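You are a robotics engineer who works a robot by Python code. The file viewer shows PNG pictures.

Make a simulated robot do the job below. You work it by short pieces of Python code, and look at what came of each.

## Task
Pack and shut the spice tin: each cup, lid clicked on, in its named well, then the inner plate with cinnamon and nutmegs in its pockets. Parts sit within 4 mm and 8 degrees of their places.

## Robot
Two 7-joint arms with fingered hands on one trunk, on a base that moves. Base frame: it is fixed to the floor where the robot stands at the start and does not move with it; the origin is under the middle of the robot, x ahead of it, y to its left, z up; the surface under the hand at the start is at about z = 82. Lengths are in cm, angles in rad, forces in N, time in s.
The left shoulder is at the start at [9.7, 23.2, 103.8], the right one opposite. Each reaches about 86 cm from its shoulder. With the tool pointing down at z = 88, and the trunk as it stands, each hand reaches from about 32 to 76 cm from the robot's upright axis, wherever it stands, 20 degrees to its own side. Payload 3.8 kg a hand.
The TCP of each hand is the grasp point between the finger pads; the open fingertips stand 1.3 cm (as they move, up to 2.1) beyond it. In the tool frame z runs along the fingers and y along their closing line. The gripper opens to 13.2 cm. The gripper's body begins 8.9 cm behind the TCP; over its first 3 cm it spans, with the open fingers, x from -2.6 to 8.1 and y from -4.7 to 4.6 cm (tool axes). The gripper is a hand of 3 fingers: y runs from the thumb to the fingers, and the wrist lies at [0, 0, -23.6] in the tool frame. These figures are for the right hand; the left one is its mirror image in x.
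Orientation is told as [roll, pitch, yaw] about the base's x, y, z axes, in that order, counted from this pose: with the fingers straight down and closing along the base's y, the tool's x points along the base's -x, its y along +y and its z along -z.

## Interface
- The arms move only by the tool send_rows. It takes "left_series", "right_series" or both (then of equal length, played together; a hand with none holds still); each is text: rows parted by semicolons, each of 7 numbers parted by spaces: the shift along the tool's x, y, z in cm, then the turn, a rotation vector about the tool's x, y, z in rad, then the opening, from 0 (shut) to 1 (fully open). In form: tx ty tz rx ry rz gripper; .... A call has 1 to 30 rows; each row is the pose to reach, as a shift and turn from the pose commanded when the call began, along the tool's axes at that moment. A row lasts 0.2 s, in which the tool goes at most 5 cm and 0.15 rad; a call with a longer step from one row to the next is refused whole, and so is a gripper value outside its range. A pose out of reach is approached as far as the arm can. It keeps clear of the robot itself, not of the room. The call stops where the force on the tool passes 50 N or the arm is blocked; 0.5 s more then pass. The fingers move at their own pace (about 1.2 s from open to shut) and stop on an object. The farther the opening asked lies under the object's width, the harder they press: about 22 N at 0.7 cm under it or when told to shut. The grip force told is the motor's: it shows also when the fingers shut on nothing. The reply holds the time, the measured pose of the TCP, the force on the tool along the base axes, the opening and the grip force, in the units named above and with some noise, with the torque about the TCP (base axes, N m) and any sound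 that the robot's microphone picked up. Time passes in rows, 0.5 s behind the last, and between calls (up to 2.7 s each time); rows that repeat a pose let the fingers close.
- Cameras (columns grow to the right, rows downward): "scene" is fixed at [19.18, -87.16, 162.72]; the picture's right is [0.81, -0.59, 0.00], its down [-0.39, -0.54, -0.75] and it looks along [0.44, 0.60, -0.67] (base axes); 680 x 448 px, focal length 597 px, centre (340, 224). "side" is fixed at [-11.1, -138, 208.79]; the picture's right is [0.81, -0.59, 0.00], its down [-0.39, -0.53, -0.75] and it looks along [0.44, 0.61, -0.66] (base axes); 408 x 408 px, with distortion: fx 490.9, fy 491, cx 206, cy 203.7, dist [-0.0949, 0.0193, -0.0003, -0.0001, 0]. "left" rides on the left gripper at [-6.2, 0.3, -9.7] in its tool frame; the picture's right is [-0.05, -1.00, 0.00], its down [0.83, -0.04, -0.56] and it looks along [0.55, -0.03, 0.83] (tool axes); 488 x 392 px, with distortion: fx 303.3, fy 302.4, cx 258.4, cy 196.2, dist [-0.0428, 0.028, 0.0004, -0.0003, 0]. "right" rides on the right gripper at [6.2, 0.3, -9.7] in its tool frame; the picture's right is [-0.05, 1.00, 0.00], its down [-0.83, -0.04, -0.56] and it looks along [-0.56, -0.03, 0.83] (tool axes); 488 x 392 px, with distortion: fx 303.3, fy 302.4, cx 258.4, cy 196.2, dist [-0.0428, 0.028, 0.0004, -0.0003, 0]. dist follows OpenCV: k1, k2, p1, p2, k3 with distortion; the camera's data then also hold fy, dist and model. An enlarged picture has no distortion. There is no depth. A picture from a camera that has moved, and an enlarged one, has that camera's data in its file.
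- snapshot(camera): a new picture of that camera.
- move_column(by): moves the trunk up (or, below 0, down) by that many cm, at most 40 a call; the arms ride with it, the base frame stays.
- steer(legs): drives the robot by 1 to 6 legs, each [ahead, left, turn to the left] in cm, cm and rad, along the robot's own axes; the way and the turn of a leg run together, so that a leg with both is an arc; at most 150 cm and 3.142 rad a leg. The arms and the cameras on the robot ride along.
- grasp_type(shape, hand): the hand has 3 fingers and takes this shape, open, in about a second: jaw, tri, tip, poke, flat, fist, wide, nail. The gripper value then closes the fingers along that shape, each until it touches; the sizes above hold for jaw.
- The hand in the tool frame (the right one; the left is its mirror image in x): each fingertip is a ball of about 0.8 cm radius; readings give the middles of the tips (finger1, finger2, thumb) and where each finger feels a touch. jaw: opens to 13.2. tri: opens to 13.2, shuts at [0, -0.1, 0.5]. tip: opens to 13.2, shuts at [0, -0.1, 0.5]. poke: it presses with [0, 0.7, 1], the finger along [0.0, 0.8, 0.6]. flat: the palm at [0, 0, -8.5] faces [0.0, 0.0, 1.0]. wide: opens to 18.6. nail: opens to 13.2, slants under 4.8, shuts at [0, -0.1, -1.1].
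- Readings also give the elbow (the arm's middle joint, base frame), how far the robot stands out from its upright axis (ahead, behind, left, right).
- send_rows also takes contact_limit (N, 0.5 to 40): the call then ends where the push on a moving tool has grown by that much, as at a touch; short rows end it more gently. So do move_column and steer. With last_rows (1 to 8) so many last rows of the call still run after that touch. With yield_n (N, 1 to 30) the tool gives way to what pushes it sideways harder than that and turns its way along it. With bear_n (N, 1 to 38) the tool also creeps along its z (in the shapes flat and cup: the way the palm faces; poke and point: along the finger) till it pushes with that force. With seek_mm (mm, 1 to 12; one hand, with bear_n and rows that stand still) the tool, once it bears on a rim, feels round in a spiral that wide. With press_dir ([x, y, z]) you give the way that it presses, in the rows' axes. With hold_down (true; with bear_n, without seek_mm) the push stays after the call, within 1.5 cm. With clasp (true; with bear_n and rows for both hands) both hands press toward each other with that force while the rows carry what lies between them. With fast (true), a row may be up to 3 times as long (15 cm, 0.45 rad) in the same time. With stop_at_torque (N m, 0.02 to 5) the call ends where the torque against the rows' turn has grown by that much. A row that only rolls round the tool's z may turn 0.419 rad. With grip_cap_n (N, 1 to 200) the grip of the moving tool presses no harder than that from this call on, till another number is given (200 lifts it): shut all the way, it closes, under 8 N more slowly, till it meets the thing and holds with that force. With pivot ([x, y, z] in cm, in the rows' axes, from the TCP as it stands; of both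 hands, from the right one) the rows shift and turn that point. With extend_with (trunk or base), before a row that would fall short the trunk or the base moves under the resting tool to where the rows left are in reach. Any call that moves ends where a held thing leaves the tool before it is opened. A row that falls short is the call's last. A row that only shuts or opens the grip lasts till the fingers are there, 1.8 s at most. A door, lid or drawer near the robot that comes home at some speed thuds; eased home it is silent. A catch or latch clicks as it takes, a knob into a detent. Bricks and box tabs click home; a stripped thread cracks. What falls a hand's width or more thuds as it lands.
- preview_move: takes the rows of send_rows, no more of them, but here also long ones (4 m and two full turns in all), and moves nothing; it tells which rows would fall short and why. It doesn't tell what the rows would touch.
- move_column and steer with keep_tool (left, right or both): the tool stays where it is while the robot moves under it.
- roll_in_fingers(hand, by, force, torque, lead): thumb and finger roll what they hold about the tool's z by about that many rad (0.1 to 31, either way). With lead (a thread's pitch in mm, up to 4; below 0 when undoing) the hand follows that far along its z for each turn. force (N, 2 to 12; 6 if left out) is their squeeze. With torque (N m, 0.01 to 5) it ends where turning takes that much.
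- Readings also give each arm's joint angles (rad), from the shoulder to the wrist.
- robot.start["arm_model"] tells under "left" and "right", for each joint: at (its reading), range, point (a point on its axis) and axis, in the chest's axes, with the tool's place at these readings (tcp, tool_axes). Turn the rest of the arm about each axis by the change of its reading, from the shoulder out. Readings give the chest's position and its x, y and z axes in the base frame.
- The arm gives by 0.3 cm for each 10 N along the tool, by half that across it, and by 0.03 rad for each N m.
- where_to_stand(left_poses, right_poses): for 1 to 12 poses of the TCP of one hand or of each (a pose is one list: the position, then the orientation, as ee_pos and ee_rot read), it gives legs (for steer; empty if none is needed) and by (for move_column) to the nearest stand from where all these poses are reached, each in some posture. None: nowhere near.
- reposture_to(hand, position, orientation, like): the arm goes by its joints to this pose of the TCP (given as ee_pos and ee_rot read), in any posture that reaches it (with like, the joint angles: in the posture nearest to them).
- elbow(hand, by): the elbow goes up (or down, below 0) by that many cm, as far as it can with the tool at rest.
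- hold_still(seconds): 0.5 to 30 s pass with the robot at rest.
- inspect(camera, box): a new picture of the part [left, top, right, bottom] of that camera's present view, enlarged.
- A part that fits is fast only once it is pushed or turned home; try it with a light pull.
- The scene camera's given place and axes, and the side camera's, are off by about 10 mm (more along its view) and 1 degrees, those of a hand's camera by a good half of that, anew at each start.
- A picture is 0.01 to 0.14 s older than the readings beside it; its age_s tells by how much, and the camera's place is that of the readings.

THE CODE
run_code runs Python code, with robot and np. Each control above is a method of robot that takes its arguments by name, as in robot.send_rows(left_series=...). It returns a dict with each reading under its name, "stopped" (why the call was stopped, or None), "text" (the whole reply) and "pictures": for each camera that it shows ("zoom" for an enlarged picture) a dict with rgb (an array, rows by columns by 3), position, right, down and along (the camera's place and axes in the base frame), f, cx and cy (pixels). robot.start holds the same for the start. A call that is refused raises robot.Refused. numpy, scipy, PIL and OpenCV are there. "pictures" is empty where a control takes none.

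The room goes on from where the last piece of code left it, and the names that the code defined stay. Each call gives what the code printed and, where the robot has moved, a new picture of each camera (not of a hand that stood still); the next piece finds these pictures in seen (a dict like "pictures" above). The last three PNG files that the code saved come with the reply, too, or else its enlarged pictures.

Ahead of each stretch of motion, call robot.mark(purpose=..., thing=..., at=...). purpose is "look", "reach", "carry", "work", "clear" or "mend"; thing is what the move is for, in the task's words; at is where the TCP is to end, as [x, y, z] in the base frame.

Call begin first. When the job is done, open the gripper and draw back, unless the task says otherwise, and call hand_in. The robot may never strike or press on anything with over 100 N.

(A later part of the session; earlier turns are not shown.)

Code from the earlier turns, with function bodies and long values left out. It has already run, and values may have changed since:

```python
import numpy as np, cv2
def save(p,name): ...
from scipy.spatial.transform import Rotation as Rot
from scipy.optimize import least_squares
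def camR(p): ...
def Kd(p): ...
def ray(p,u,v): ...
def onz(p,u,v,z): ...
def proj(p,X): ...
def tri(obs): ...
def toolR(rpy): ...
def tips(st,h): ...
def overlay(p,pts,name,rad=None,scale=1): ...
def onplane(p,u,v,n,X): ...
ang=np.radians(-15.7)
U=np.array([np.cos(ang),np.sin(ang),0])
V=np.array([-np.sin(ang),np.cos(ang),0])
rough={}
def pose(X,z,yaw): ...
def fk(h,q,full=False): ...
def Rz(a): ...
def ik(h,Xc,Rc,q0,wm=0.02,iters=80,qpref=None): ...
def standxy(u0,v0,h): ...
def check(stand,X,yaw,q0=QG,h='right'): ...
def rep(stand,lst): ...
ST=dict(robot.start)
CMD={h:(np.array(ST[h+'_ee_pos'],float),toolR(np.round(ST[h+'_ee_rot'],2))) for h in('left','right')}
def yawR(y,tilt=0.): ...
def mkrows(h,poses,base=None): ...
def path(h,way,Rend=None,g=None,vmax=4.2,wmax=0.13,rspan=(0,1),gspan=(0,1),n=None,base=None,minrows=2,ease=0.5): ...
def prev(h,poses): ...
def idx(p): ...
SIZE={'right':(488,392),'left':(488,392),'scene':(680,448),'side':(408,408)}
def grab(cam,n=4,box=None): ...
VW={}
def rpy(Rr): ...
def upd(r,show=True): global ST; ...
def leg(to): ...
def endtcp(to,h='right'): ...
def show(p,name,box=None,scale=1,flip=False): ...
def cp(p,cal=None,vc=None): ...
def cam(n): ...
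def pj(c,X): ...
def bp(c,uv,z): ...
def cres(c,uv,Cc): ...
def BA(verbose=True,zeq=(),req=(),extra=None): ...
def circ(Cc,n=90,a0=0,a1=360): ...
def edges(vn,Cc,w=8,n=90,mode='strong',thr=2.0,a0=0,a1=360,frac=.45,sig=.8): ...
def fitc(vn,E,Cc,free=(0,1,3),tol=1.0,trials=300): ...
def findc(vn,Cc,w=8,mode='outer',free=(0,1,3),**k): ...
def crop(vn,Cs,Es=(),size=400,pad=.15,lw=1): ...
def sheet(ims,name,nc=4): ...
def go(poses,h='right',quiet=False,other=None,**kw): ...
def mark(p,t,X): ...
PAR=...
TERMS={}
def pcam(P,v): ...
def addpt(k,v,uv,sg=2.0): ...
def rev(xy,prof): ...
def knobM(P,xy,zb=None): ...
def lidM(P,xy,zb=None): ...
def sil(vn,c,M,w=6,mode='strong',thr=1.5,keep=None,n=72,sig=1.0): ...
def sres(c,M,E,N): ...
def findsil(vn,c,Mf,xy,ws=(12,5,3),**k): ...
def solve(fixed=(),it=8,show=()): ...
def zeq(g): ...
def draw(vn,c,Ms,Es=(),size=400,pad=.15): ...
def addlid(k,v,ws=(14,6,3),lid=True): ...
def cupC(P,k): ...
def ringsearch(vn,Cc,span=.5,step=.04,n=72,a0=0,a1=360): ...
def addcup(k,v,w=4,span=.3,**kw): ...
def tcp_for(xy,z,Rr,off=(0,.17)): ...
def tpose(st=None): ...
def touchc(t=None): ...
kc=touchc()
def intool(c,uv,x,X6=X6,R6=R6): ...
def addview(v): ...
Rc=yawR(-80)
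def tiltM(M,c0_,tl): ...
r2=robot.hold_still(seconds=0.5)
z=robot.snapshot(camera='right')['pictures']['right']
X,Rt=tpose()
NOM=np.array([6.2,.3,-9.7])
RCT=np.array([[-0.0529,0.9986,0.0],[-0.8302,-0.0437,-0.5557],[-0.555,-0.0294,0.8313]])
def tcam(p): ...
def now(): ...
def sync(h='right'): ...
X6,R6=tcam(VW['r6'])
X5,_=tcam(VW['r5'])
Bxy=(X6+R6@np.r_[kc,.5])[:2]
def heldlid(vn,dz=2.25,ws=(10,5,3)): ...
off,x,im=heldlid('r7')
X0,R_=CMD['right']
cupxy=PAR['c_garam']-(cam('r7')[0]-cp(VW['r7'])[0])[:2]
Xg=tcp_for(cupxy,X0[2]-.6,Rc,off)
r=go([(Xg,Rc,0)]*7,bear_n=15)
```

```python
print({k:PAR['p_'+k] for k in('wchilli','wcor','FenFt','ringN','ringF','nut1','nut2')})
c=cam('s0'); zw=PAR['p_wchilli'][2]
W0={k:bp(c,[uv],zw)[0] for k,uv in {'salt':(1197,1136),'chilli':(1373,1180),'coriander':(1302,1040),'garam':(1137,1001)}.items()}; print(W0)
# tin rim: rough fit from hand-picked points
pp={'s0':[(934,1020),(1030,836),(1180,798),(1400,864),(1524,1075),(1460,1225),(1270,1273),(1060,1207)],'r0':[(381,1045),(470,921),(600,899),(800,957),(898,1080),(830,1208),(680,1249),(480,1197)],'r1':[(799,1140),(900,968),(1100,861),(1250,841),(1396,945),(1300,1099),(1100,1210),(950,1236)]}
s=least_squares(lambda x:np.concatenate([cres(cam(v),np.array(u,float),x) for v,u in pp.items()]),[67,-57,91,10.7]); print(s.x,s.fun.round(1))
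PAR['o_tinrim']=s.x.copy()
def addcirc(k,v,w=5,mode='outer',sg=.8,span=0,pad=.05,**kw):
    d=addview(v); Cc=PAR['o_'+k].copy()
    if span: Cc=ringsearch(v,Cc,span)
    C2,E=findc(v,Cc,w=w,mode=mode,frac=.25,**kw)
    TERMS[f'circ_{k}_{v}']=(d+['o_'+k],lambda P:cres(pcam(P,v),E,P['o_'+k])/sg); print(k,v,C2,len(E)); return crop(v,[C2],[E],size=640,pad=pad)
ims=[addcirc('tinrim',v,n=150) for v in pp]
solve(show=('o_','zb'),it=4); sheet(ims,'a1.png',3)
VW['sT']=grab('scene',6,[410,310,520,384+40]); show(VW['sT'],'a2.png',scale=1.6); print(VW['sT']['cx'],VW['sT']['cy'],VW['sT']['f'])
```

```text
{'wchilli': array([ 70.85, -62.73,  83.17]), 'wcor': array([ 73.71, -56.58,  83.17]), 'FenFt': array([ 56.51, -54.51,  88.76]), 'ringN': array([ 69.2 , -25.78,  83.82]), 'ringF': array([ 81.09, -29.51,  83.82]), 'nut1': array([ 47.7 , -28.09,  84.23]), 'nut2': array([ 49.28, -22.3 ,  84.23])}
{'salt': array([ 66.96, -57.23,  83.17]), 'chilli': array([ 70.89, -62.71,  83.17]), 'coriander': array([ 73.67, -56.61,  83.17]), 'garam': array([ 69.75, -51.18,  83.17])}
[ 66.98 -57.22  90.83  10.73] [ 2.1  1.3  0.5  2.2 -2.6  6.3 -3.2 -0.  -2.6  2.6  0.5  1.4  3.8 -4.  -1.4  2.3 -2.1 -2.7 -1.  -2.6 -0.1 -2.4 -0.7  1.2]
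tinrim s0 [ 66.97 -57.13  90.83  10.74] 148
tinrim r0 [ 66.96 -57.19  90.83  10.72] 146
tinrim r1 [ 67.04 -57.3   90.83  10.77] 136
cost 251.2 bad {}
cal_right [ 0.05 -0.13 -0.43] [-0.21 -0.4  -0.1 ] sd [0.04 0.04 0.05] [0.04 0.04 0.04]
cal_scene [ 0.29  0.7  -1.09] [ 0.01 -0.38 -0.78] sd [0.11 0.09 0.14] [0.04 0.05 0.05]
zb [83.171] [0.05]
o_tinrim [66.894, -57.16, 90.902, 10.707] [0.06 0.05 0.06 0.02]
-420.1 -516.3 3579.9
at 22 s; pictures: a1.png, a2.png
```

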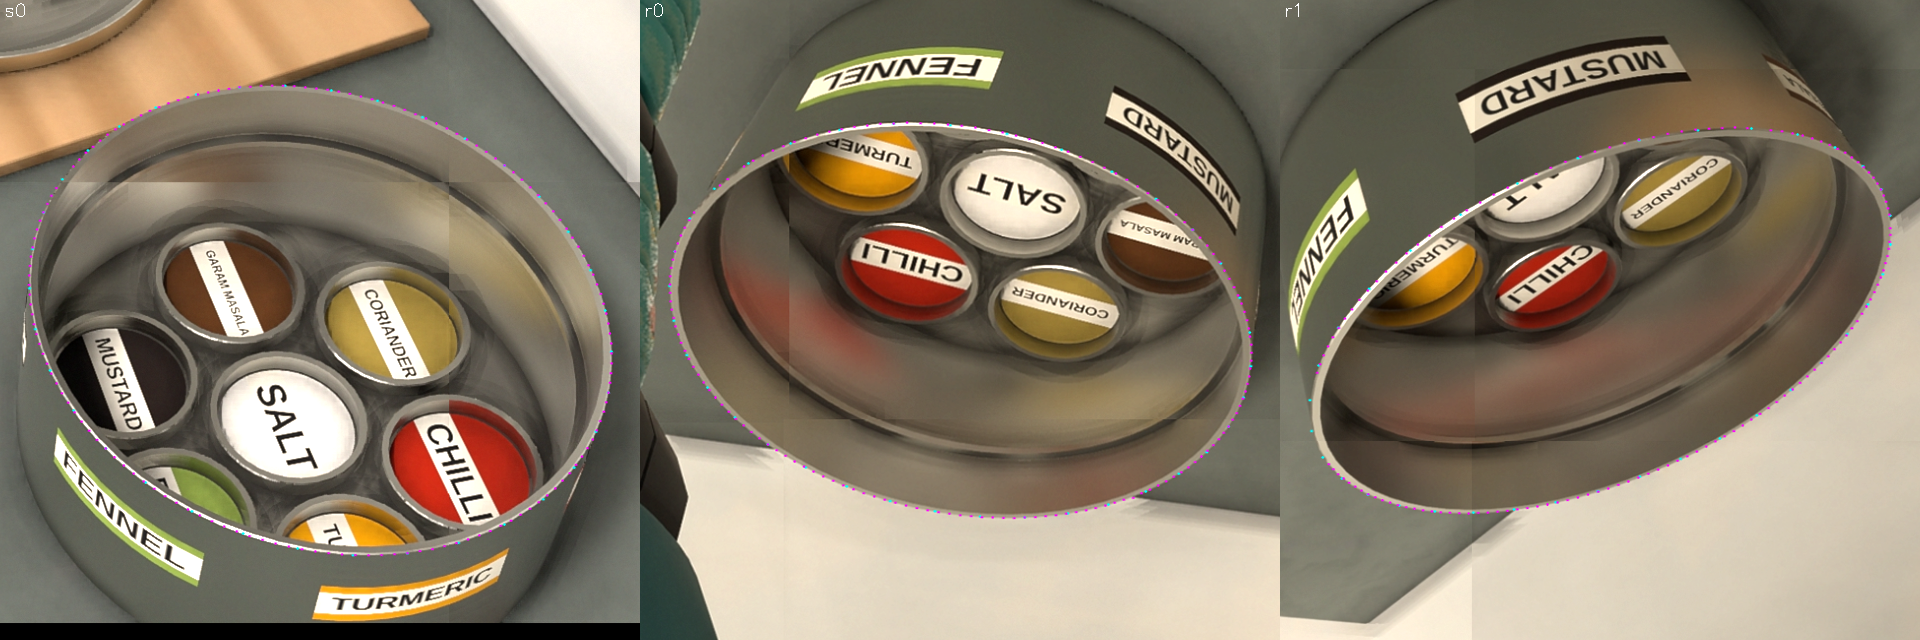

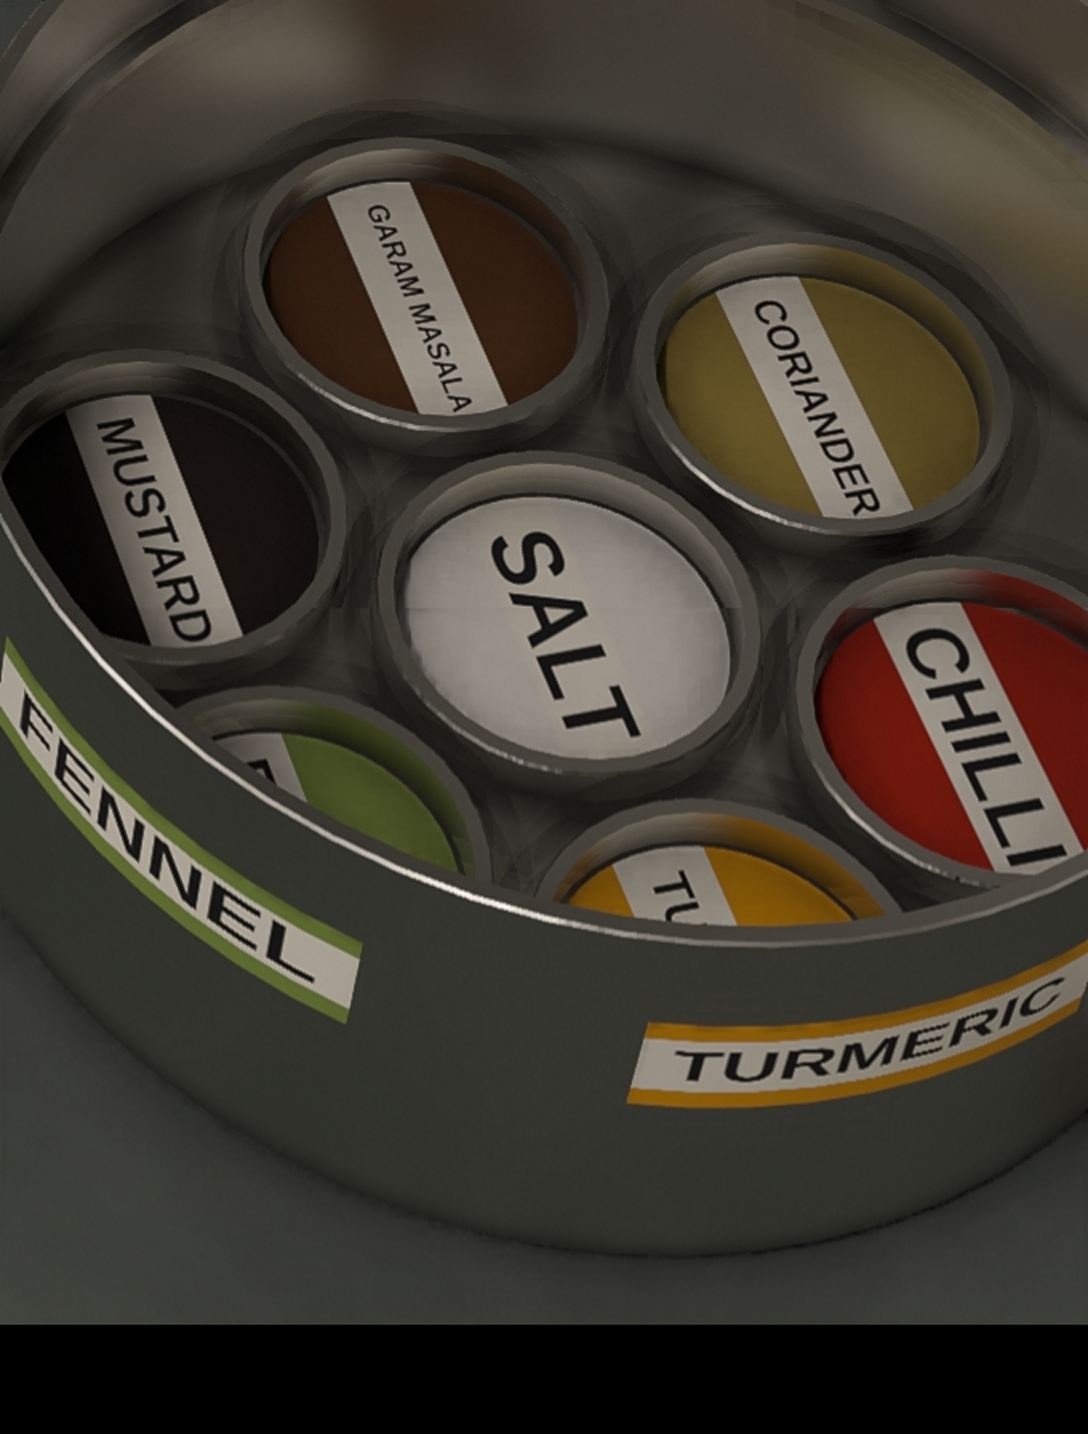

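```python
WI={'coriander':0,'garam':1,'mustard':2,'fennel':3,'turmeric':4,'chilli':5}
PAR['wells']=np.array([6.75,np.radians(5.3),83.17,3.1,2.8])
def wellxy(P,k):
    c=P['o_tinrim'][:2]
    if k=='salt': return c.copy()
    a=P['wells'][1]+WI[k]*np.pi/3; return c+P['wells'][0]*np.array([np.cos(a),np.sin(a)])
def wellC(P,k,inner=False): return np.r_[wellxy(P,k),P['wells'][2],P['wells'][4 if inner else 3]]
c=cam('sT')
for nm,u in {'outer':[(378,590),(540,451),(762,650),(610,771)],'inner':[(396,595),(540,464),(746,650),(610,759)]}.items():
    print(nm,np.linalg.norm(bp(c,np.array(u)/1.6,83.17)[:,:2]-PAR['o_tinrim'][:2],axis=1))
ims=[crop(v,[wellC(PAR,k,i) for k in ['salt']+list(WI) for i in(0,1)],size=900,pad=.02) for v in('sT','r0')]; sheet(ims,'a1.png',2)
```

```text
outer [3.02 3.18 3.15 2.94]
inner [2.73 2.92 2.9  2.73]
at 22 s; pictures: a1.png
```

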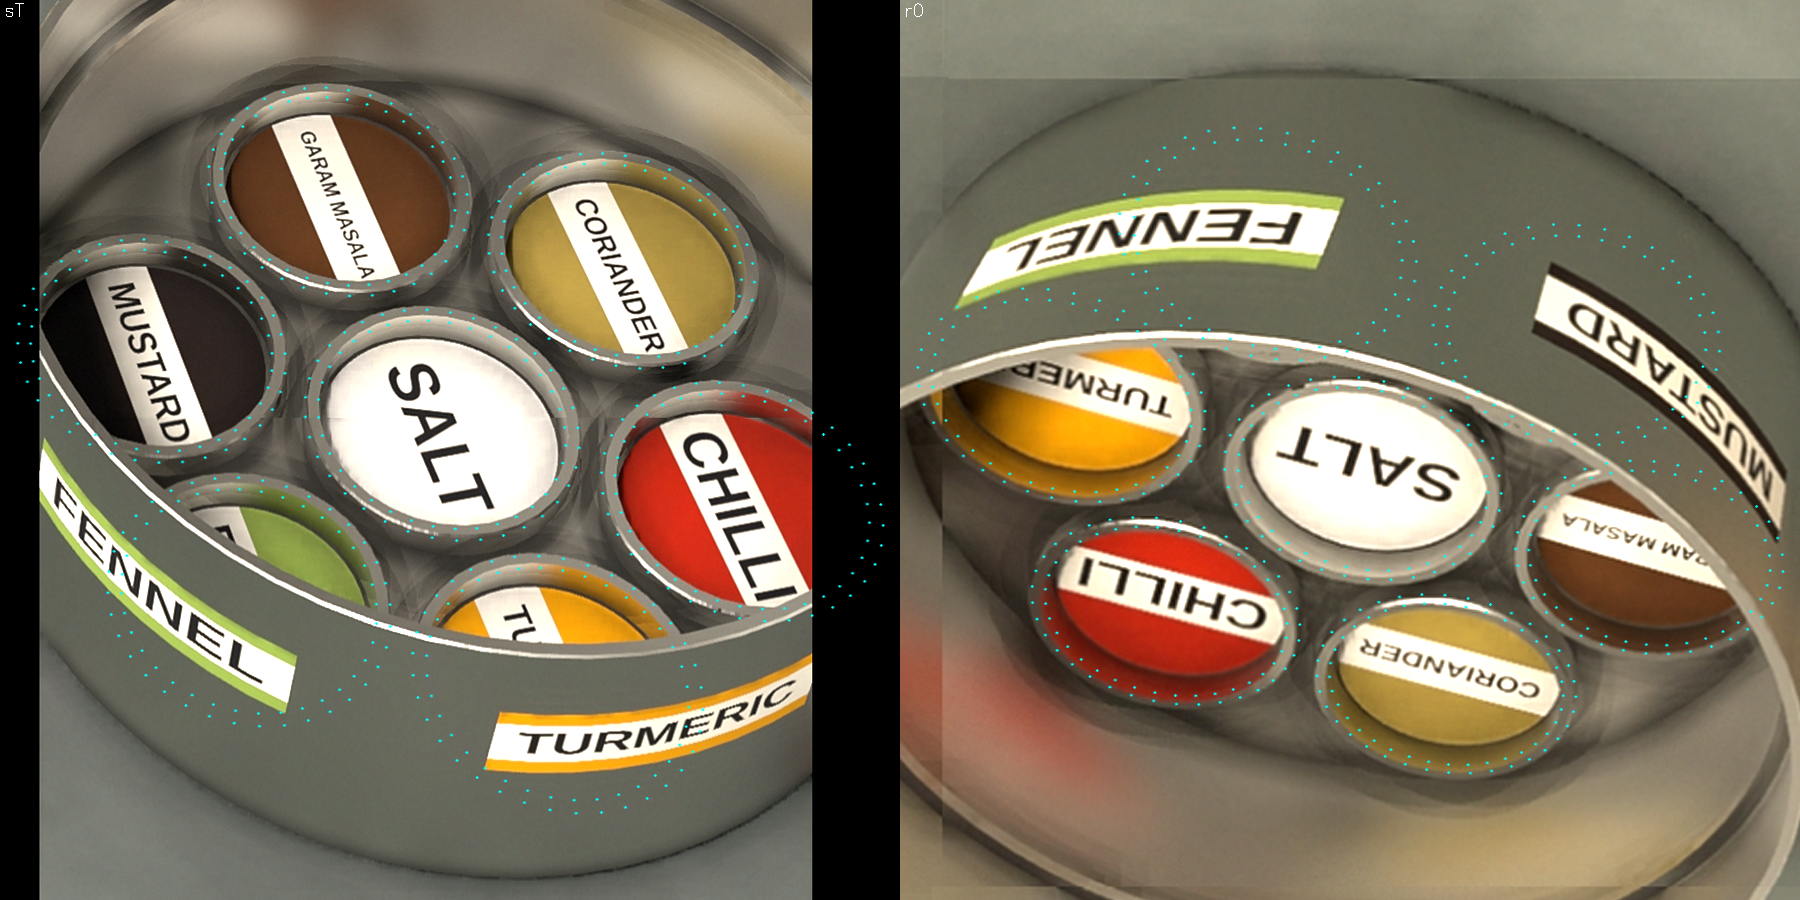

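```python
PAR['wells'][2:]=(83.31,3.08,2.82)
def inrim(v,E):
    B=bp(cam(v),E,PAR['o_tinrim'][2]); return np.linalg.norm(B[:,:2]-PAR['o_tinrim'][:2],axis=1)<10.35
def addwell(k,v,w=2.5,mask=None):
    d=addview(v); Es=[]
    for inner in(0,1):
        E=edges(v,wellC(PAR,k,inner),w,mode='near',thr=1.5,frac=.4,n=60)
        if len(E)==0: continue
        E=E[inrim(v,E)]
        if mask is not None and len(E): E=E[mask(E)]
        if len(E)<5: continue
        TERMS[f'well_{k}_{inner}_{v}']=(d+['wells','o_tinrim'],lambda P,E=E,inner=inner:cres(pcam(P,v),E,wellC(P,k,inner))/1.2); Es.append(E)
    return Es
for it in range(2):
    ims=[]
    for v,ks in {'sT':['salt']+list(WI),'r0':['salt','chilli','coriander','garam','turmeric'],'r1':['salt','chilli','coriander','turmeric']}.items():
        Es=sum([addwell(k,v,4 if v=='sT' else 2.5) for k in ks],[]); ims.append(crop(v,[wellC(PAR,k,i) for k in ks for i in(0,1)],Es,size=660,pad=.02))
    solve(show=('wells','o_'),it=3)
sheet(ims,'a1.png',3)
for k in ['salt']+list(WI): rough['w_'+k]=np.r_[wellxy(PAR,k),83]
for k in 'ACDG': rough['lid'+k]=np.r_[PAR['l_'+k],85]
for k in('salt','coriander','chilli','fennel','turmeric'): rough[k]=np.r_[PAR['c_'+k],86]
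c=cam('s0'); rough['lidE']=bp(c,[(332,420)],85.37)[0]; rough['lidF']=bp(c,[(436,531)],85.37)[0]; PAR['l_E']=rough['lidE'][:2].copy(); PAR['l_F']=rough['lidF'][:2].copy()
def rep(stand,lst):
    for k,z,yaw in lst:
        X=rough[k].copy();X[2]=z
        q,e,m,el,rel=check(stand,X,yaw); print(f'{k:11s} z{z} yaw{yaw:5d} err {e:.2f} q',q,'m',m.min().round(2),'elb',el.round(0),'rel',rel[:2].round(0))
for k in rough: print(k,rough[k].round(1),round(rough[k]@U,1),round(rough[k]@V,1))
SM=standxy(13.2,16,42); rep(SM,[('w_garam',97.5,-114),('w_garam',87.6,-114),('lidA',85.4,-60),('lidA',90,-60),('lidC',85.4,-60),('salt',90,-60),('w_fennel',97.5,6),('w_fennel',87.6,6),('w_salt',97.5,-60),('w_salt',87.6,-60)])
```

```text
cost 357.6 bad {}
cal_right [ 0.05 -0.13 -0.43] [-0.21 -0.4  -0.12] sd [0.04 0.04 0.05] [0.04 0.04 0.04]
cal_scene [ 0.33  0.68 -1.13] [ 0.01 -0.35 -0.81] sd [0.1  0.09 0.13] [0.04 0.04 0.04]
o_tinrim [66.908, -57.174, 90.872, 10.713] [0.05 0.05 0.06 0.02]
wells [6.762, 0.086, 83.309, 3.088, 2.814] [0.01 0.   0.06 0.01 0.01]
cost 311.6 bad {}
cal_right [ 0.05 -0.13 -0.43] [-0.21 -0.4  -0.12] sd [0.04 0.04 0.05] [0.04 0.04 0.04]
cal_scene [ 0.34  0.7  -1.11] [ 0.01 -0.35 -0.81] sd [0.1  0.09 0.13] [0.04 0.04 0.04]
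o_tinrim [66.905, -57.17, 90.876, 10.711] [0.05 0.05 0.06 0.02]
wells [6.761, 0.085, 83.331, 3.077, 2.813] [0.01 0.   0.06 0.01 0.01]
salt [82.8 17.2 86. ] 75.0 38.9
coriander [82.   5.6 86. ] 77.5 27.5
garam [88.4 -2.  86.2] 85.6 22.0
fennel [ 83.6 -10.   86. ] 83.2 13.0
turmeric [ 89.8 -14.5  86. ] 90.4 10.4
chilli [ 75.4 -12.4  86. ] 76.0 8.5
mustard [52.8  0.6 86.2] 50.7 14.8
lidA [91.7 16.8 85. ] 83.8 41.0
lidB [99.8 15.9 85.2] 91.7 42.3
lidC [93.   3.4 85. ] 88.6 28.4
lidD [77.1 -3.7 85. ] 75.2 17.3
lidE [61.8 -0.7 85.4] 59.7 16.0
lidF [ 61.4 -11.3  85.4] 62.1 5.7
lidG [ 58.1 -27.5  85. ] 63.4 -10.8
plate [ 75.3 -25.8  85.2] 79.4 -4.5
outer [64.3 17.2 86.5] 57.3 33.9
st1a [71.  -1.1 83.6] 68.6 18.2
st1b [69.7 -8.1 83.6] 69.3 11.0
st2a [ 88.2 -31.9  83.6] 93.6 -6.8
st2b [ 88.5 -39.1  83.6] 95.8 -13.7
nut1 [ 47.7 -26.8  84.1] 53.2 -12.9
nut2 [ 49.2 -21.   84.1] 53.0 -6.9
w_salt [ 66.9 -57.2  83. ] 79.9 -36.9
w_chilli [ 70.8 -62.7  83. ] 85.1 -41.2
w_cor [ 74.1 -54.8  83. ] 86.2 -32.7
w_garam [ 69.8 -51.   83. ] 81.0 -30.3
w_must [ 63.4 -50.   83. ] 74.6 -31.0
w_fennel [ 60.2 -57.7  83. ] 73.6 -39.3
w_turm [ 64.7 -61.7  83. ] 78.9 -41.9
st1 [70.3 -4.6 83.6] 68.9 14.6
st2 [ 88.4 -35.5  83.6] 94.7 -10.3
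w_coriander [ 73.6 -56.6  83. ] 86.2 -34.6
w_mustard [ 63.  -51.6  83. ] 74.7 -32.6
w_turmeric [ 64.  -63.3  83. ] 78.8 -43.6
w_garam     z97.5 yaw -114 err 0.00 q [ 1.57  2.24 -1.38  0.74  2.05 -1.73 -0.16] m 0.28 elb [ 47. -33. 115.] rel [ 19. -80.]
w_garam     z87.6 yaw -114 err 0.00 q [ 1.76  2.27 -1.77  0.97  2.14 -1.45 -0.1 ] m 0.29 elb [ 45. -34. 113.] rel [ 19. -80.]
lidA        z85.4 yaw  -60 err 0.00 q [ 2.12  0.91 -1.44  0.74  1.73 -1.61  0.23] m 0.39 elb [ 68.  -1. 107.] rel [ 69. -29.]
lidA        z90 yaw  -60 err 0.00 q [ 2.21  0.89 -1.47  0.66  1.75 -1.69  0.19] m 0.32 elb [ 68.  -0. 110.] rel [ 69. -29.]
lidC        z85.4 yaw  -60 err 0.00 q [ 2.05  1.24 -1.45  0.96  1.75 -1.59  0.11] m 0.42 elb [ 67. -12. 108.] rel [ 64. -41.]
salt        z90 yaw  -60 err 0.00 q [ 2.23  1.15 -1.49  1.32  1.82 -1.62  0.6 ] m 0.39 elb [ 67.  -8. 111.] rel [ 61. -24.]
w_fennel    z97.5 yaw    6 err 0.00 q [ 1.78  2.36 -1.59  0.62  1.96 -1.77 -2.5 ] m 0.21 elb [ 43. -35. 114.] rel [  8. -81.]
w_fennel    z87.6 yaw    6 err 0.00 q [ 1.92  2.43 -1.93  0.88  2.07 -1.5  -2.42] m 0.13 elb [ 40. -36. 112.] rel [  8. -81.]
w_salt      z97.5 yaw  -60 err 1.06 q [ 2.93  1.99 -0.93  0.21  0.12 -1.93 -1.54] m 0.03 elb [ 52. -32. 113.] rel [ 14. -84.]
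w_salt      z87.6 yaw  -60 err 0.00 q [ 2.12  2.19 -2.06  0.56  2.05 -1.57 -1.3 ] m 0.37 elb [ 48. -34. 110.] rel [ 14. -84.]
at 22 s; pictures: a1.png
```

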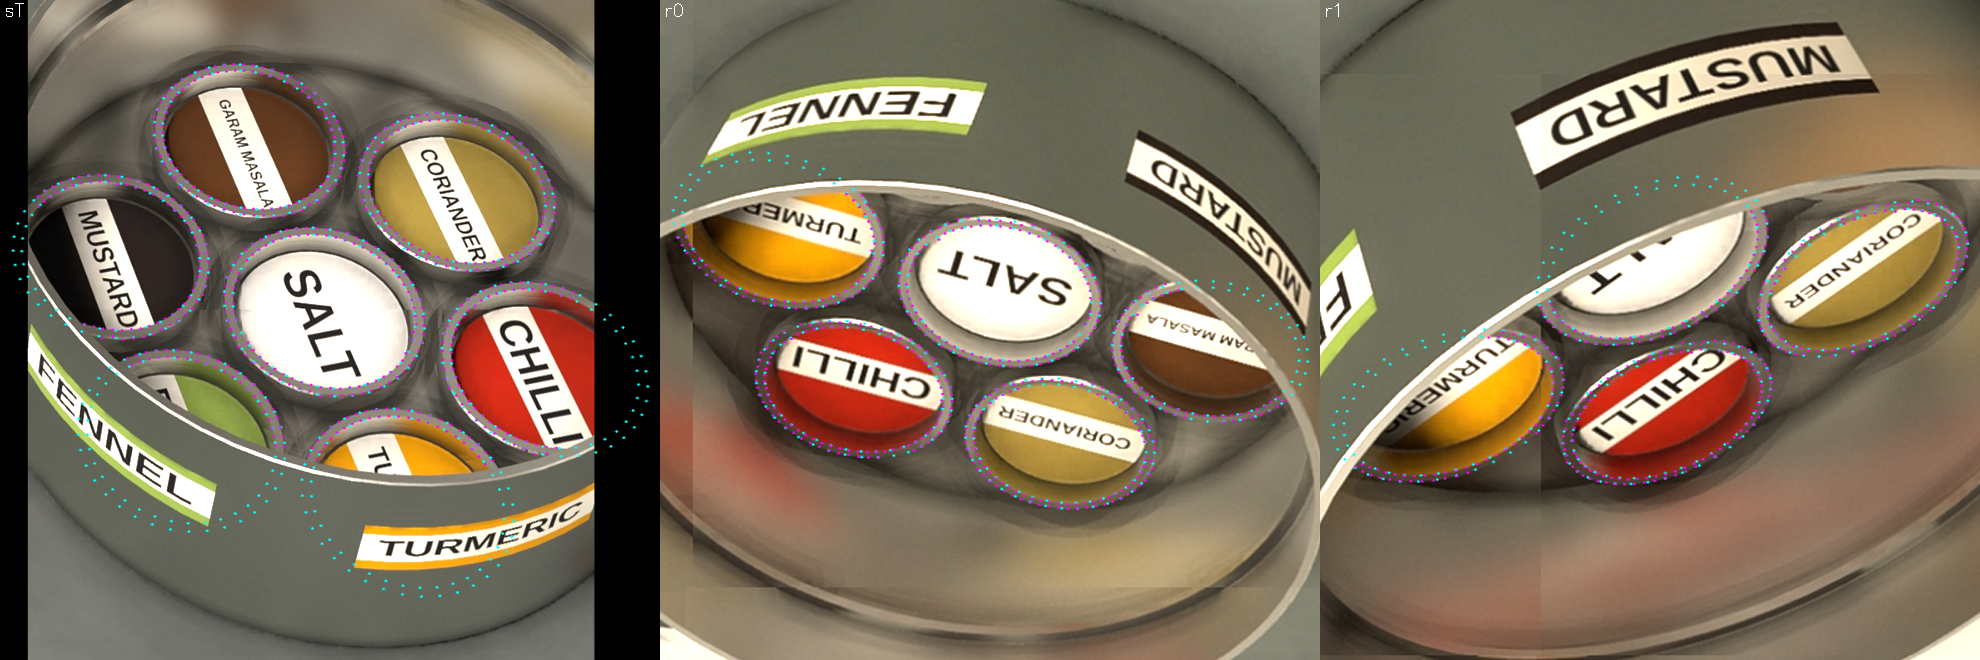

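```python
sync(); X0,R_=CMD['right']
ps=[(X0+[0,0,dz],Rc,0) for dz in(.5,1.2,2.2,3.6,5.2,6.6,7.5)]; prev('right',ps)
mark('carry','garam masala cup',ps[-1][0]); r=go(ps); print(now()[0])
z=grab('scene',6,[310,90,420,164]); show(z,'a2.png',scale=1.5)
```

```text
7 rows: every row is in reach
t 23.5 stopped None | pos [88.47, -4.28, 95.03] rot [-0.007, 0.003, -1.403] F [0.4, 0.5, -0.7] T [0.01, -0.01, 0.0] gap 0.57 grip 22.1
   q [1.393, 2.286, -1.075, 1.421, 2.103, -1.56, 0.316] tips [[1.17, 0.45, 0.53], [-1.2, 0.56, 0.49], [-0.04, -1.45, 0.39]]
    {'right_touch': [[0.66, 0.23, 0.49], [-0.65, 0.3, 0.55], [0.02, -0.85, 0.39]], "right joints allow a turn about the tool's z of": [2.967, -3.316], 'stops so far': 1}
[88.64 -4.16 95.05]
at 23 s; pictures: scene, right, side, a2.png
```

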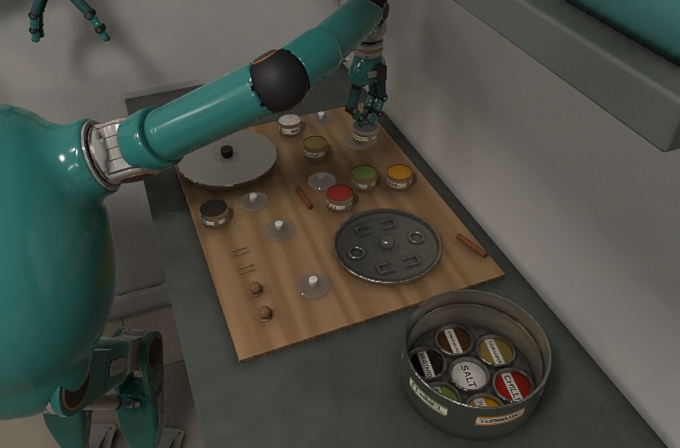

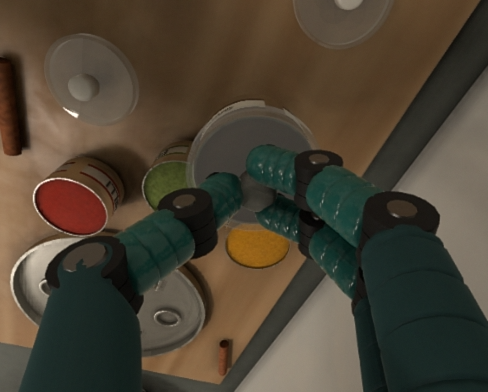

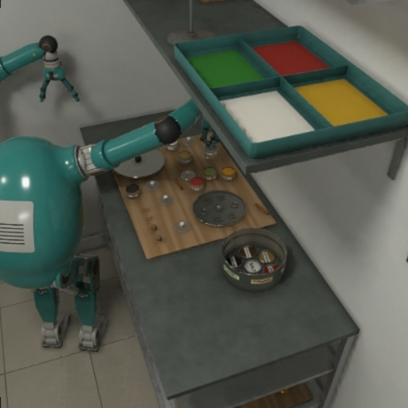

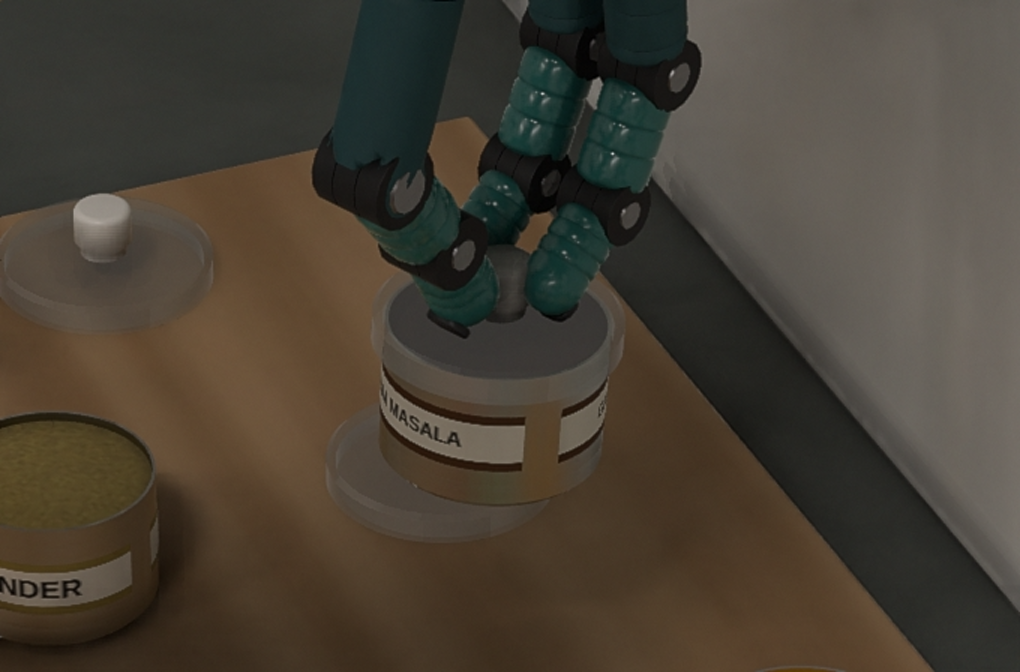

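```python
def walk(to,p,t):
    mark(p,t,endtcp(to)); r=robot.steer(legs=[leg(to)]); upd(r); b=r['robot x, y, heading']
    print('base',b,'u,v,h',round(np.r_[b[:2],0]@U,1),round(np.r_[b[:2],0]@V,1),round(np.degrees(b[2]-ang),1),'left elbow v',round(np.array(r['left_elbow'])@V,1)); sync(); sync('left'); return r
SM=standxy(12.9,15.8,42); print(leg(SM))
r=walk(SM,'carry','garam masala cup')
VW['r9']=grab('right',3)
X0=CMD['right'][0]; Rw=yawR(-119); wxy=wellxy(PAR,'garam'); tc=PAR['o_tinrim'][:2]; inw=(tc-wxy)/np.linalg.norm(tc-wxy)
Xg=tcp_for(wxy,91.0,Rw,(-.1,-.1))
ps=path('right',[np.r_[(X0[:2]*.6+Xg[:2]*.4),97.7],np.r_[Xg[:2]+(X0[:2]-Xg[:2])*.1,97.9],np.r_[Xg[:2]+inw*.35,95.8],Xg],Rw,vmax=3.0,rspan=(0,.7),ease=.8)
prev('right',ps); print(np.array([p[0] for p in ps]))
```

```text
[-1.2202055262133087, -0.5959366645114411, -0.3999784067254913]
t 25.2 stopped None | pos [75.74, -31.66, 94.96] rot [-0.008, 0.002, -1.802] F [0.0, -0.1, -1.0] T [-0.03, 0.0, 0.0] gap 0.57 grip 21.9
   q [1.393, 2.286, -1.075, 1.421, 2.105, -1.56, 0.316] tips [[1.17, 0.33, 0.38], [-1.2, 0.56, 0.49], [-0.04, -1.45, 0.39]]
    {'right_touch': [[0.75, 0.21, 0.54], [-0.83, 0.33, 0.54], [-0.01, -0.72, 0.47]], 'stops so far': 1}
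base [17.01, 11.57, 0.463] u,v,h 13.2 15.7 42.2 left elbow v 61.0
13 rows: every row is in reach
[[ 75.62 -32.27  95.48]
 [ 75.23 -33.54  96.07]
 [ 74.69 -35.29  96.79]
 [ 74.04 -37.44  97.44]
 [ 73.29 -39.9   97.72]
 [ 72.46 -42.67  97.81]
 [ 71.59 -45.54  97.87]
 [ 70.79 -48.15  97.9 ]
 [ 70.05 -50.46  97.2 ]
 [ 69.76 -51.33  95.23]
 [ 69.79 -51.27  93.42]
 [ 69.85 -51.14  91.9 ]
 [ 69.91 -51.01  91.  ]]
at 25 s; pictures: scene, right, left, side, 225_zoom.png, 226_zoom.png, 227_zoom.png
```

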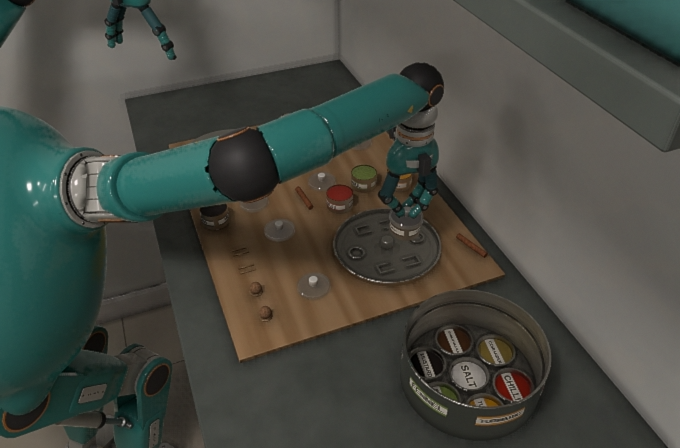

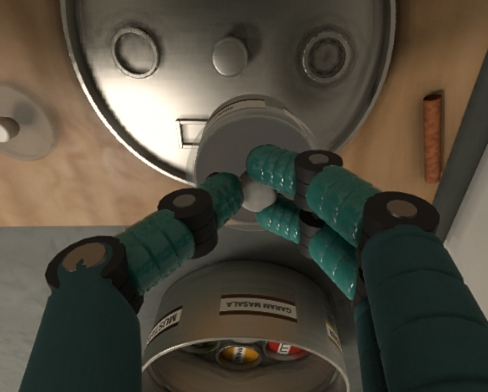

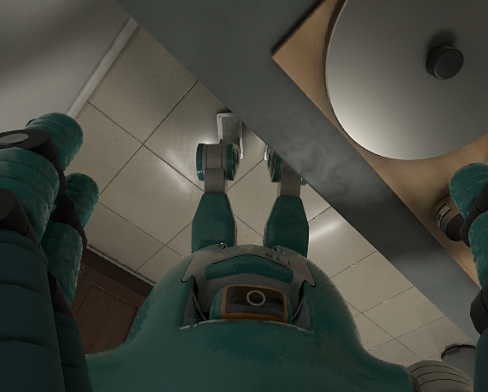

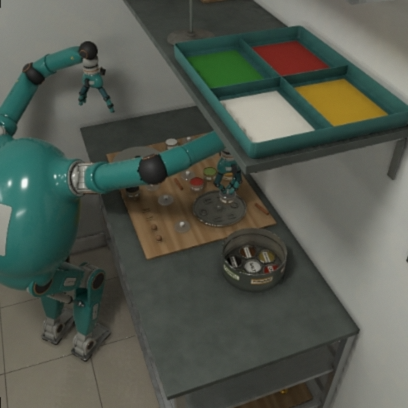

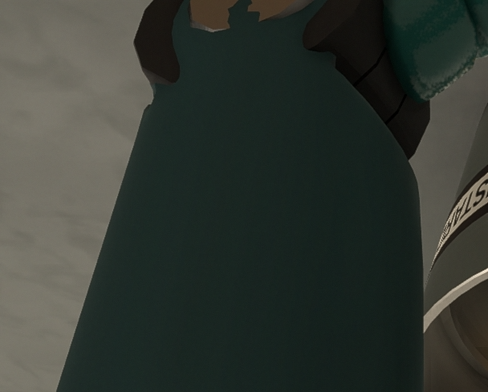

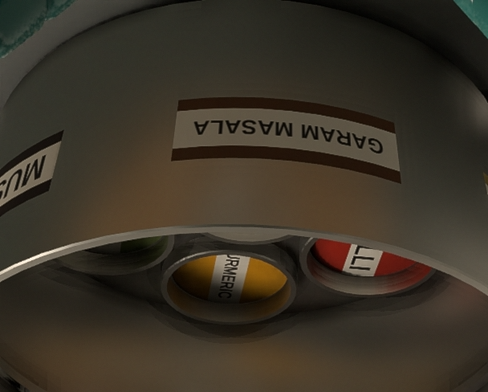

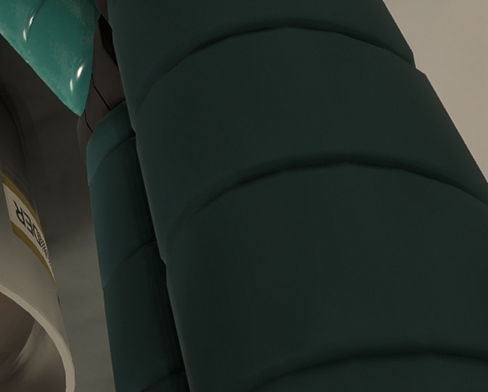

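```python
def zoom(camn,X,half,name=None):
    p=robot.snapshot(camera=camn)['pictures'][camn]; p['cam']=camn
    u=proj(p,X)[0]; W,H=SIZE[camn]; h=half*p['f']/((np.array(X)-p['position'])@p['along']); h=max(h,H/12); w=h*W/H
    l=np.clip(u[0]-w,0,W-2*w); t=np.clip(u[1]-h,0,H-2*h)
    z=idx(robot.inspect(camera=camn,box=[float(l),float(t),float(l+2*w),float(t+2*h)])['pictures']['zoom']); z['cam']=camn
    if name: VW[name]=z
    return z
HANG=5.17
def cupbody(kx,x,hang=None):
    hang=HANG if hang is None else hang
    zt=kx[2]+.5+x[4]; zb=zt-hang; r=PAR['cup'][0]
    T=lambda M:tiltM(M,np.r_[x[:2],kx[2]],x[2:4])
    return T(rev(x[:2],[(r-.12,zb),(r-.035,zb+.035),(r,zb+.12),(r,zb+3.0)])),T(lidM(PAR,x[:2],zb+2.98)),T(np.array([[x[0],x[1],zb]]))[0]
X,Rt=now(); kx=X+Rt@np.r_[touchc(),.5]; x=np.r_[kx[:2],0,0,0]
zoom('scene',X-[0,0,3],5,'s9'); zoom('right',X+Rt@[1,0,2.5],3.6,'r9z')
cb,ld,bot=cupbody(kx,x); sheet([draw(v,cam(v),[cb,ld],size=700) for v in('s9','r9z')],'a1.png',2)
```

```text
at 25 s; pictures: a1.png
```

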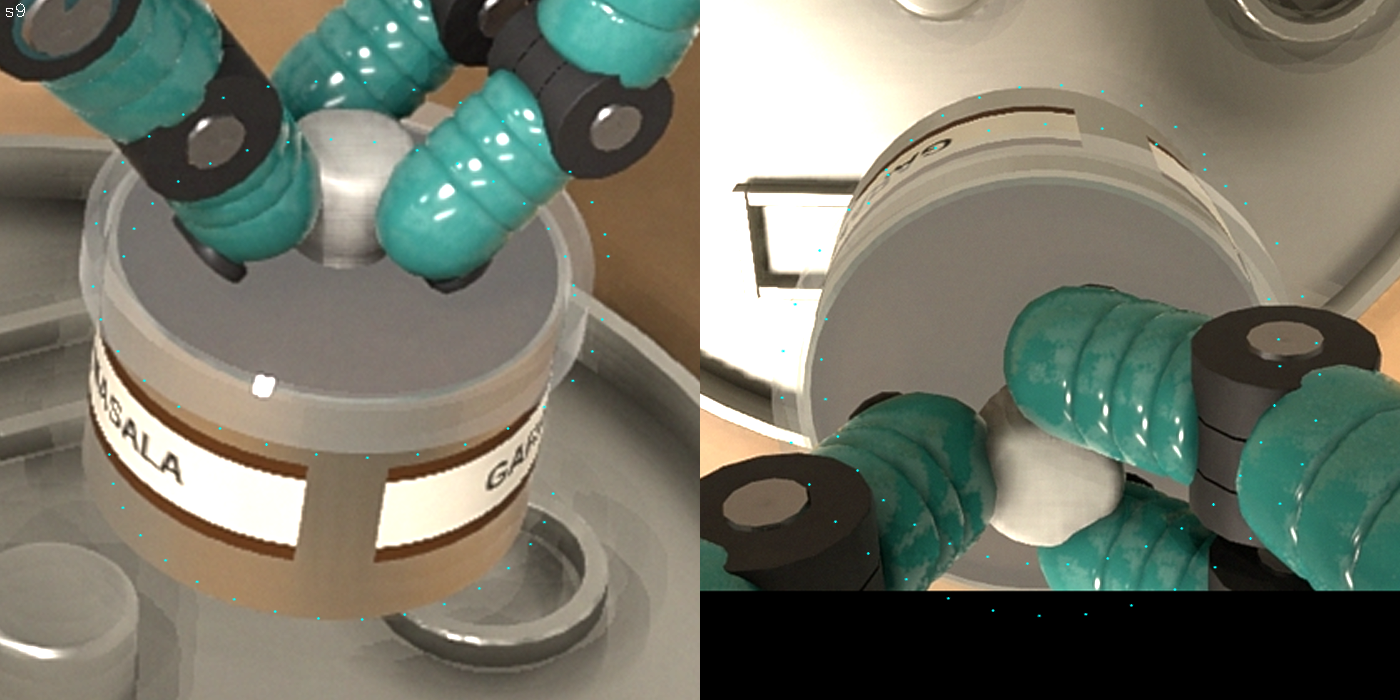

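```python
def heldcup(vs,vr,x0=None,ws=(22,12,6,3),useS=True):
    X,Rt=tcam(VW[vr]); kx=X+Rt@np.r_[touchc(),.5]; x=np.r_[kx[:2],0,0,0] if x0 is None else np.array(x0,float)
    cs=cam(vs) if useS else None; cr=cp(VW[vr]); tl=lambda Xm:Rt.T@(Xm-X)
    for w in ws:
        cb,ld,bot=cupbody(kx,x); obs=[]
        obs.append((cr,0,*sil(vr,cr,cb,w,keep=lambda Xm,p:tl(Xm)[2]>4.5 and tl(Xm)[0]>1.9,thr=1.,n=120)))
        obs.append((cr,1,*sil(vr,cr,ld,min(w,12),keep=lambda Xm,p:(tl(Xm)[1]<-2.3 and tl(Xm)[0]>0.2) or (1.3<tl(Xm)[0]<2.1 and tl(Xm)[1]>0) or (tl(Xm)[0]<-2.8 and tl(Xm)[1]<0.1),thr=1.,n=120)))
        if useS:
            obs.append((cs,0,*sil(vs,cs,cb,w*.7,keep=lambda Xm,p:tl(Xm)[2]>4.5,thr=1.,n=90)))
        def f(x):
            B=cupbody(kx,x); return np.concatenate([sres(c,B[i],E,N)/(1 if c is cr else 2.5) for c,i,E,N in obs if len(E)]+[(x[:2]-kx[:2])/.03,x[2:4]/.06,[x[4]/.04]])
        x=least_squares(f,x,loss='cauchy',f_scale=max(1,w/4)).x
    cb,ld,bot=cupbody(kx,x); ax=Rt.T@(Rot.from_rotvec([x[2],x[3],0]).apply([0,0,-1]))
    print('knob off',Rt[:2,:2].T@(x[:2]-X[:2]),'dz',x[4].round(2),'axis in tool deg',np.degrees(ax[:2]),'base in tool',tl(bot),'base',bot)
    ims=[draw(vr,cr,[cb,ld],[o[2] for o in obs[:2]],size=600)]+([draw(vs,cs,[cb,ld],[obs[2][2]],size=600)] if useS else [])
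    return tl(bot),ax,ims,x
d=Rt@[0,-1,0]; x0=np.r_[kx[:2],np.radians(3.5)*np.array([d[1],-d[0]]),0]
boff,ax,ims,x=heldcup('s9','r9z',x0,ws=(12,6,3)); b2,a2,im2,_=heldcup('s9','r9z',x0,ws=(12,6,3),useS=False); sheet(ims+im2,'a1.png',3)
```

```text
knob off [-0.13  0.05] dz 0.07 axis in tool deg [ 0.88 -2.67] base in tool [-0.06 -0.16  5.1 ] base [ 75.62 -31.57  90.06]
knob off [-0.13  0.04] dz -0.01 axis in tool deg [ 0.61 -2.48] base in tool [-0.08 -0.16  5.17] base [ 75.62 -31.6   89.99]
at 25 s; pictures: a1.png
```

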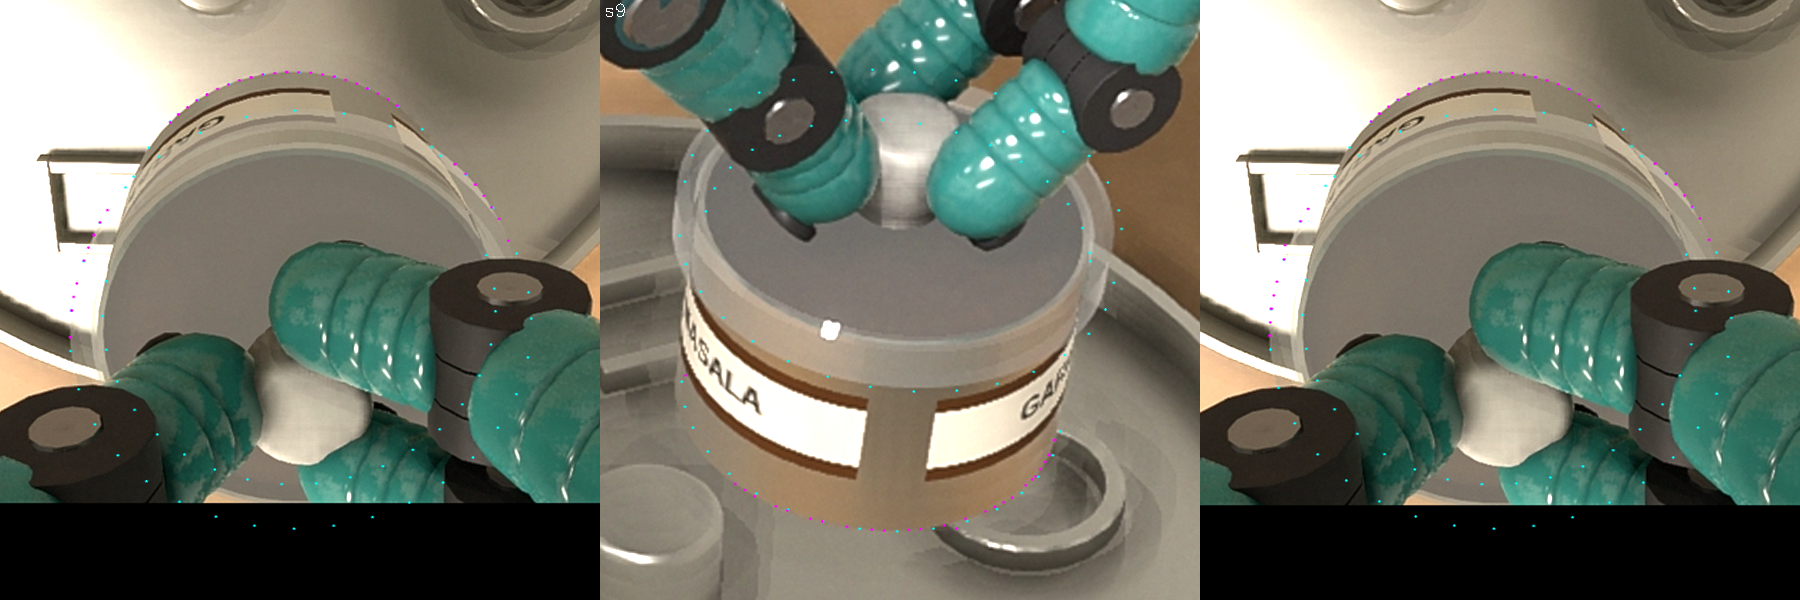

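```python
def levelR(yaw,ax):
    ax=np.array(ax)/np.linalg.norm(ax); v=np.cross(ax,[0,0,1.]); return yawR(yaw)@Rot.from_rotvec(v).as_matrix()
def over_well(k,yaw,boff,ax,zend=90.8,lift=False,vmax=3.6,zc=97.7,pre=()):
    X0=CMD['right'][0]; Rw=levelR(yaw,ax); wxy=wellxy(PAR,k); tc=PAR['o_tinrim'][:2]; inw=(tc-wxy)/max(np.linalg.norm(tc-wxy),1)
    Xg=tcp_for(wxy,zend,Rw,(0,0)); Xg[:2]-=(Rw@boff)[:2]; d=X0[:2]-Xg[:2]; D_=np.linalg.norm(d); d/=D_
    way=list(pre)
    if lift: way+=[X0+[0,0,1.2],np.r_[X0[:2]-d*.25,92.6],np.r_[X0[:2]-d*4,95.6]]
    s=np.linspace(0,D_,200); out=[a for a in s if np.linalg.norm(Xg[:2]+d*a-tc)>14.3]; ds=out[0] if out else D_*.6
    if ds<D_-5: way+=[np.r_[Xg[:2]+d*ds,zc]]
    way+=[np.r_[Xg[:2]+d*2.0+inw*.4,zc+.1],np.r_[Xg[:2]+inw*.4,95.6],Xg]
    return path('right',way,Rw,vmax=vmax,rspan=(.12 if lift else 0,.75),ease=.8),Xg,Rw
sync(); ps,Xg,Rw=over_well('garam',-119,boff,ax,vmax=3.0); prev('right',ps); print(np.array([p[0] for p in ps]))
mark('carry','garam masala cup',Xg); r=go(ps); print(Xg,now()[0])
VW['r10']=grab('right',4); zoom('scene',np.r_[wellxy(PAR,'garam'),85],6,'s10'); show(VW['r10'],'a1.png',scale=.75); show(VW['s10'],'a2.png',scale=1.5)
```

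```text
13 rows: every row is in reach
[[ 75.61 -32.29  95.4 ]
 [ 75.2  -33.6   95.82]
 [ 74.64 -35.4   96.35]
 [ 73.96 -37.59  96.9 ]
 [ 73.18 -40.07  97.36]
 [ 72.34 -42.71  97.65]
 [ 71.45 -45.5   97.75]
 [ 70.55 -48.26  97.79]
 [ 69.85 -50.45  97.15]
 [ 69.6  -51.25  95.  ]
 [ 69.63 -51.19  93.16]
 [ 69.71 -51.04  91.67]
 [ 69.77 -50.89  90.8 ]]
t 28.1 stopped None | pos [69.63, -51.0, 90.6] rot [0.046, -0.019, -2.078] F [-0.6, 0.8, -1.3] T [0.01, 0.02, -0.03] gap 0.57 grip 22.1
   q [1.543, 2.323, -1.63, 1.026, 2.215, -1.408, -0.002] tips [[1.17, 0.33, 0.38], [-1.2, 0.56, 0.49], [-0.04, -1.45, 0.39]]
    {'right_touch': [[0.59, 0.24, 0.46], [-0.81, 0.25, 0.47], [0.02, -0.86, 0.42]], "right joints allow a turn about the tool's z of": [3.142, -2.967], 'stops so far': 1}
[ 69.77 -50.89  90.8 ] [ 69.71 -50.85  90.65]
at 28 s; pictures: scene, right, side, a1.png, a2.png
```

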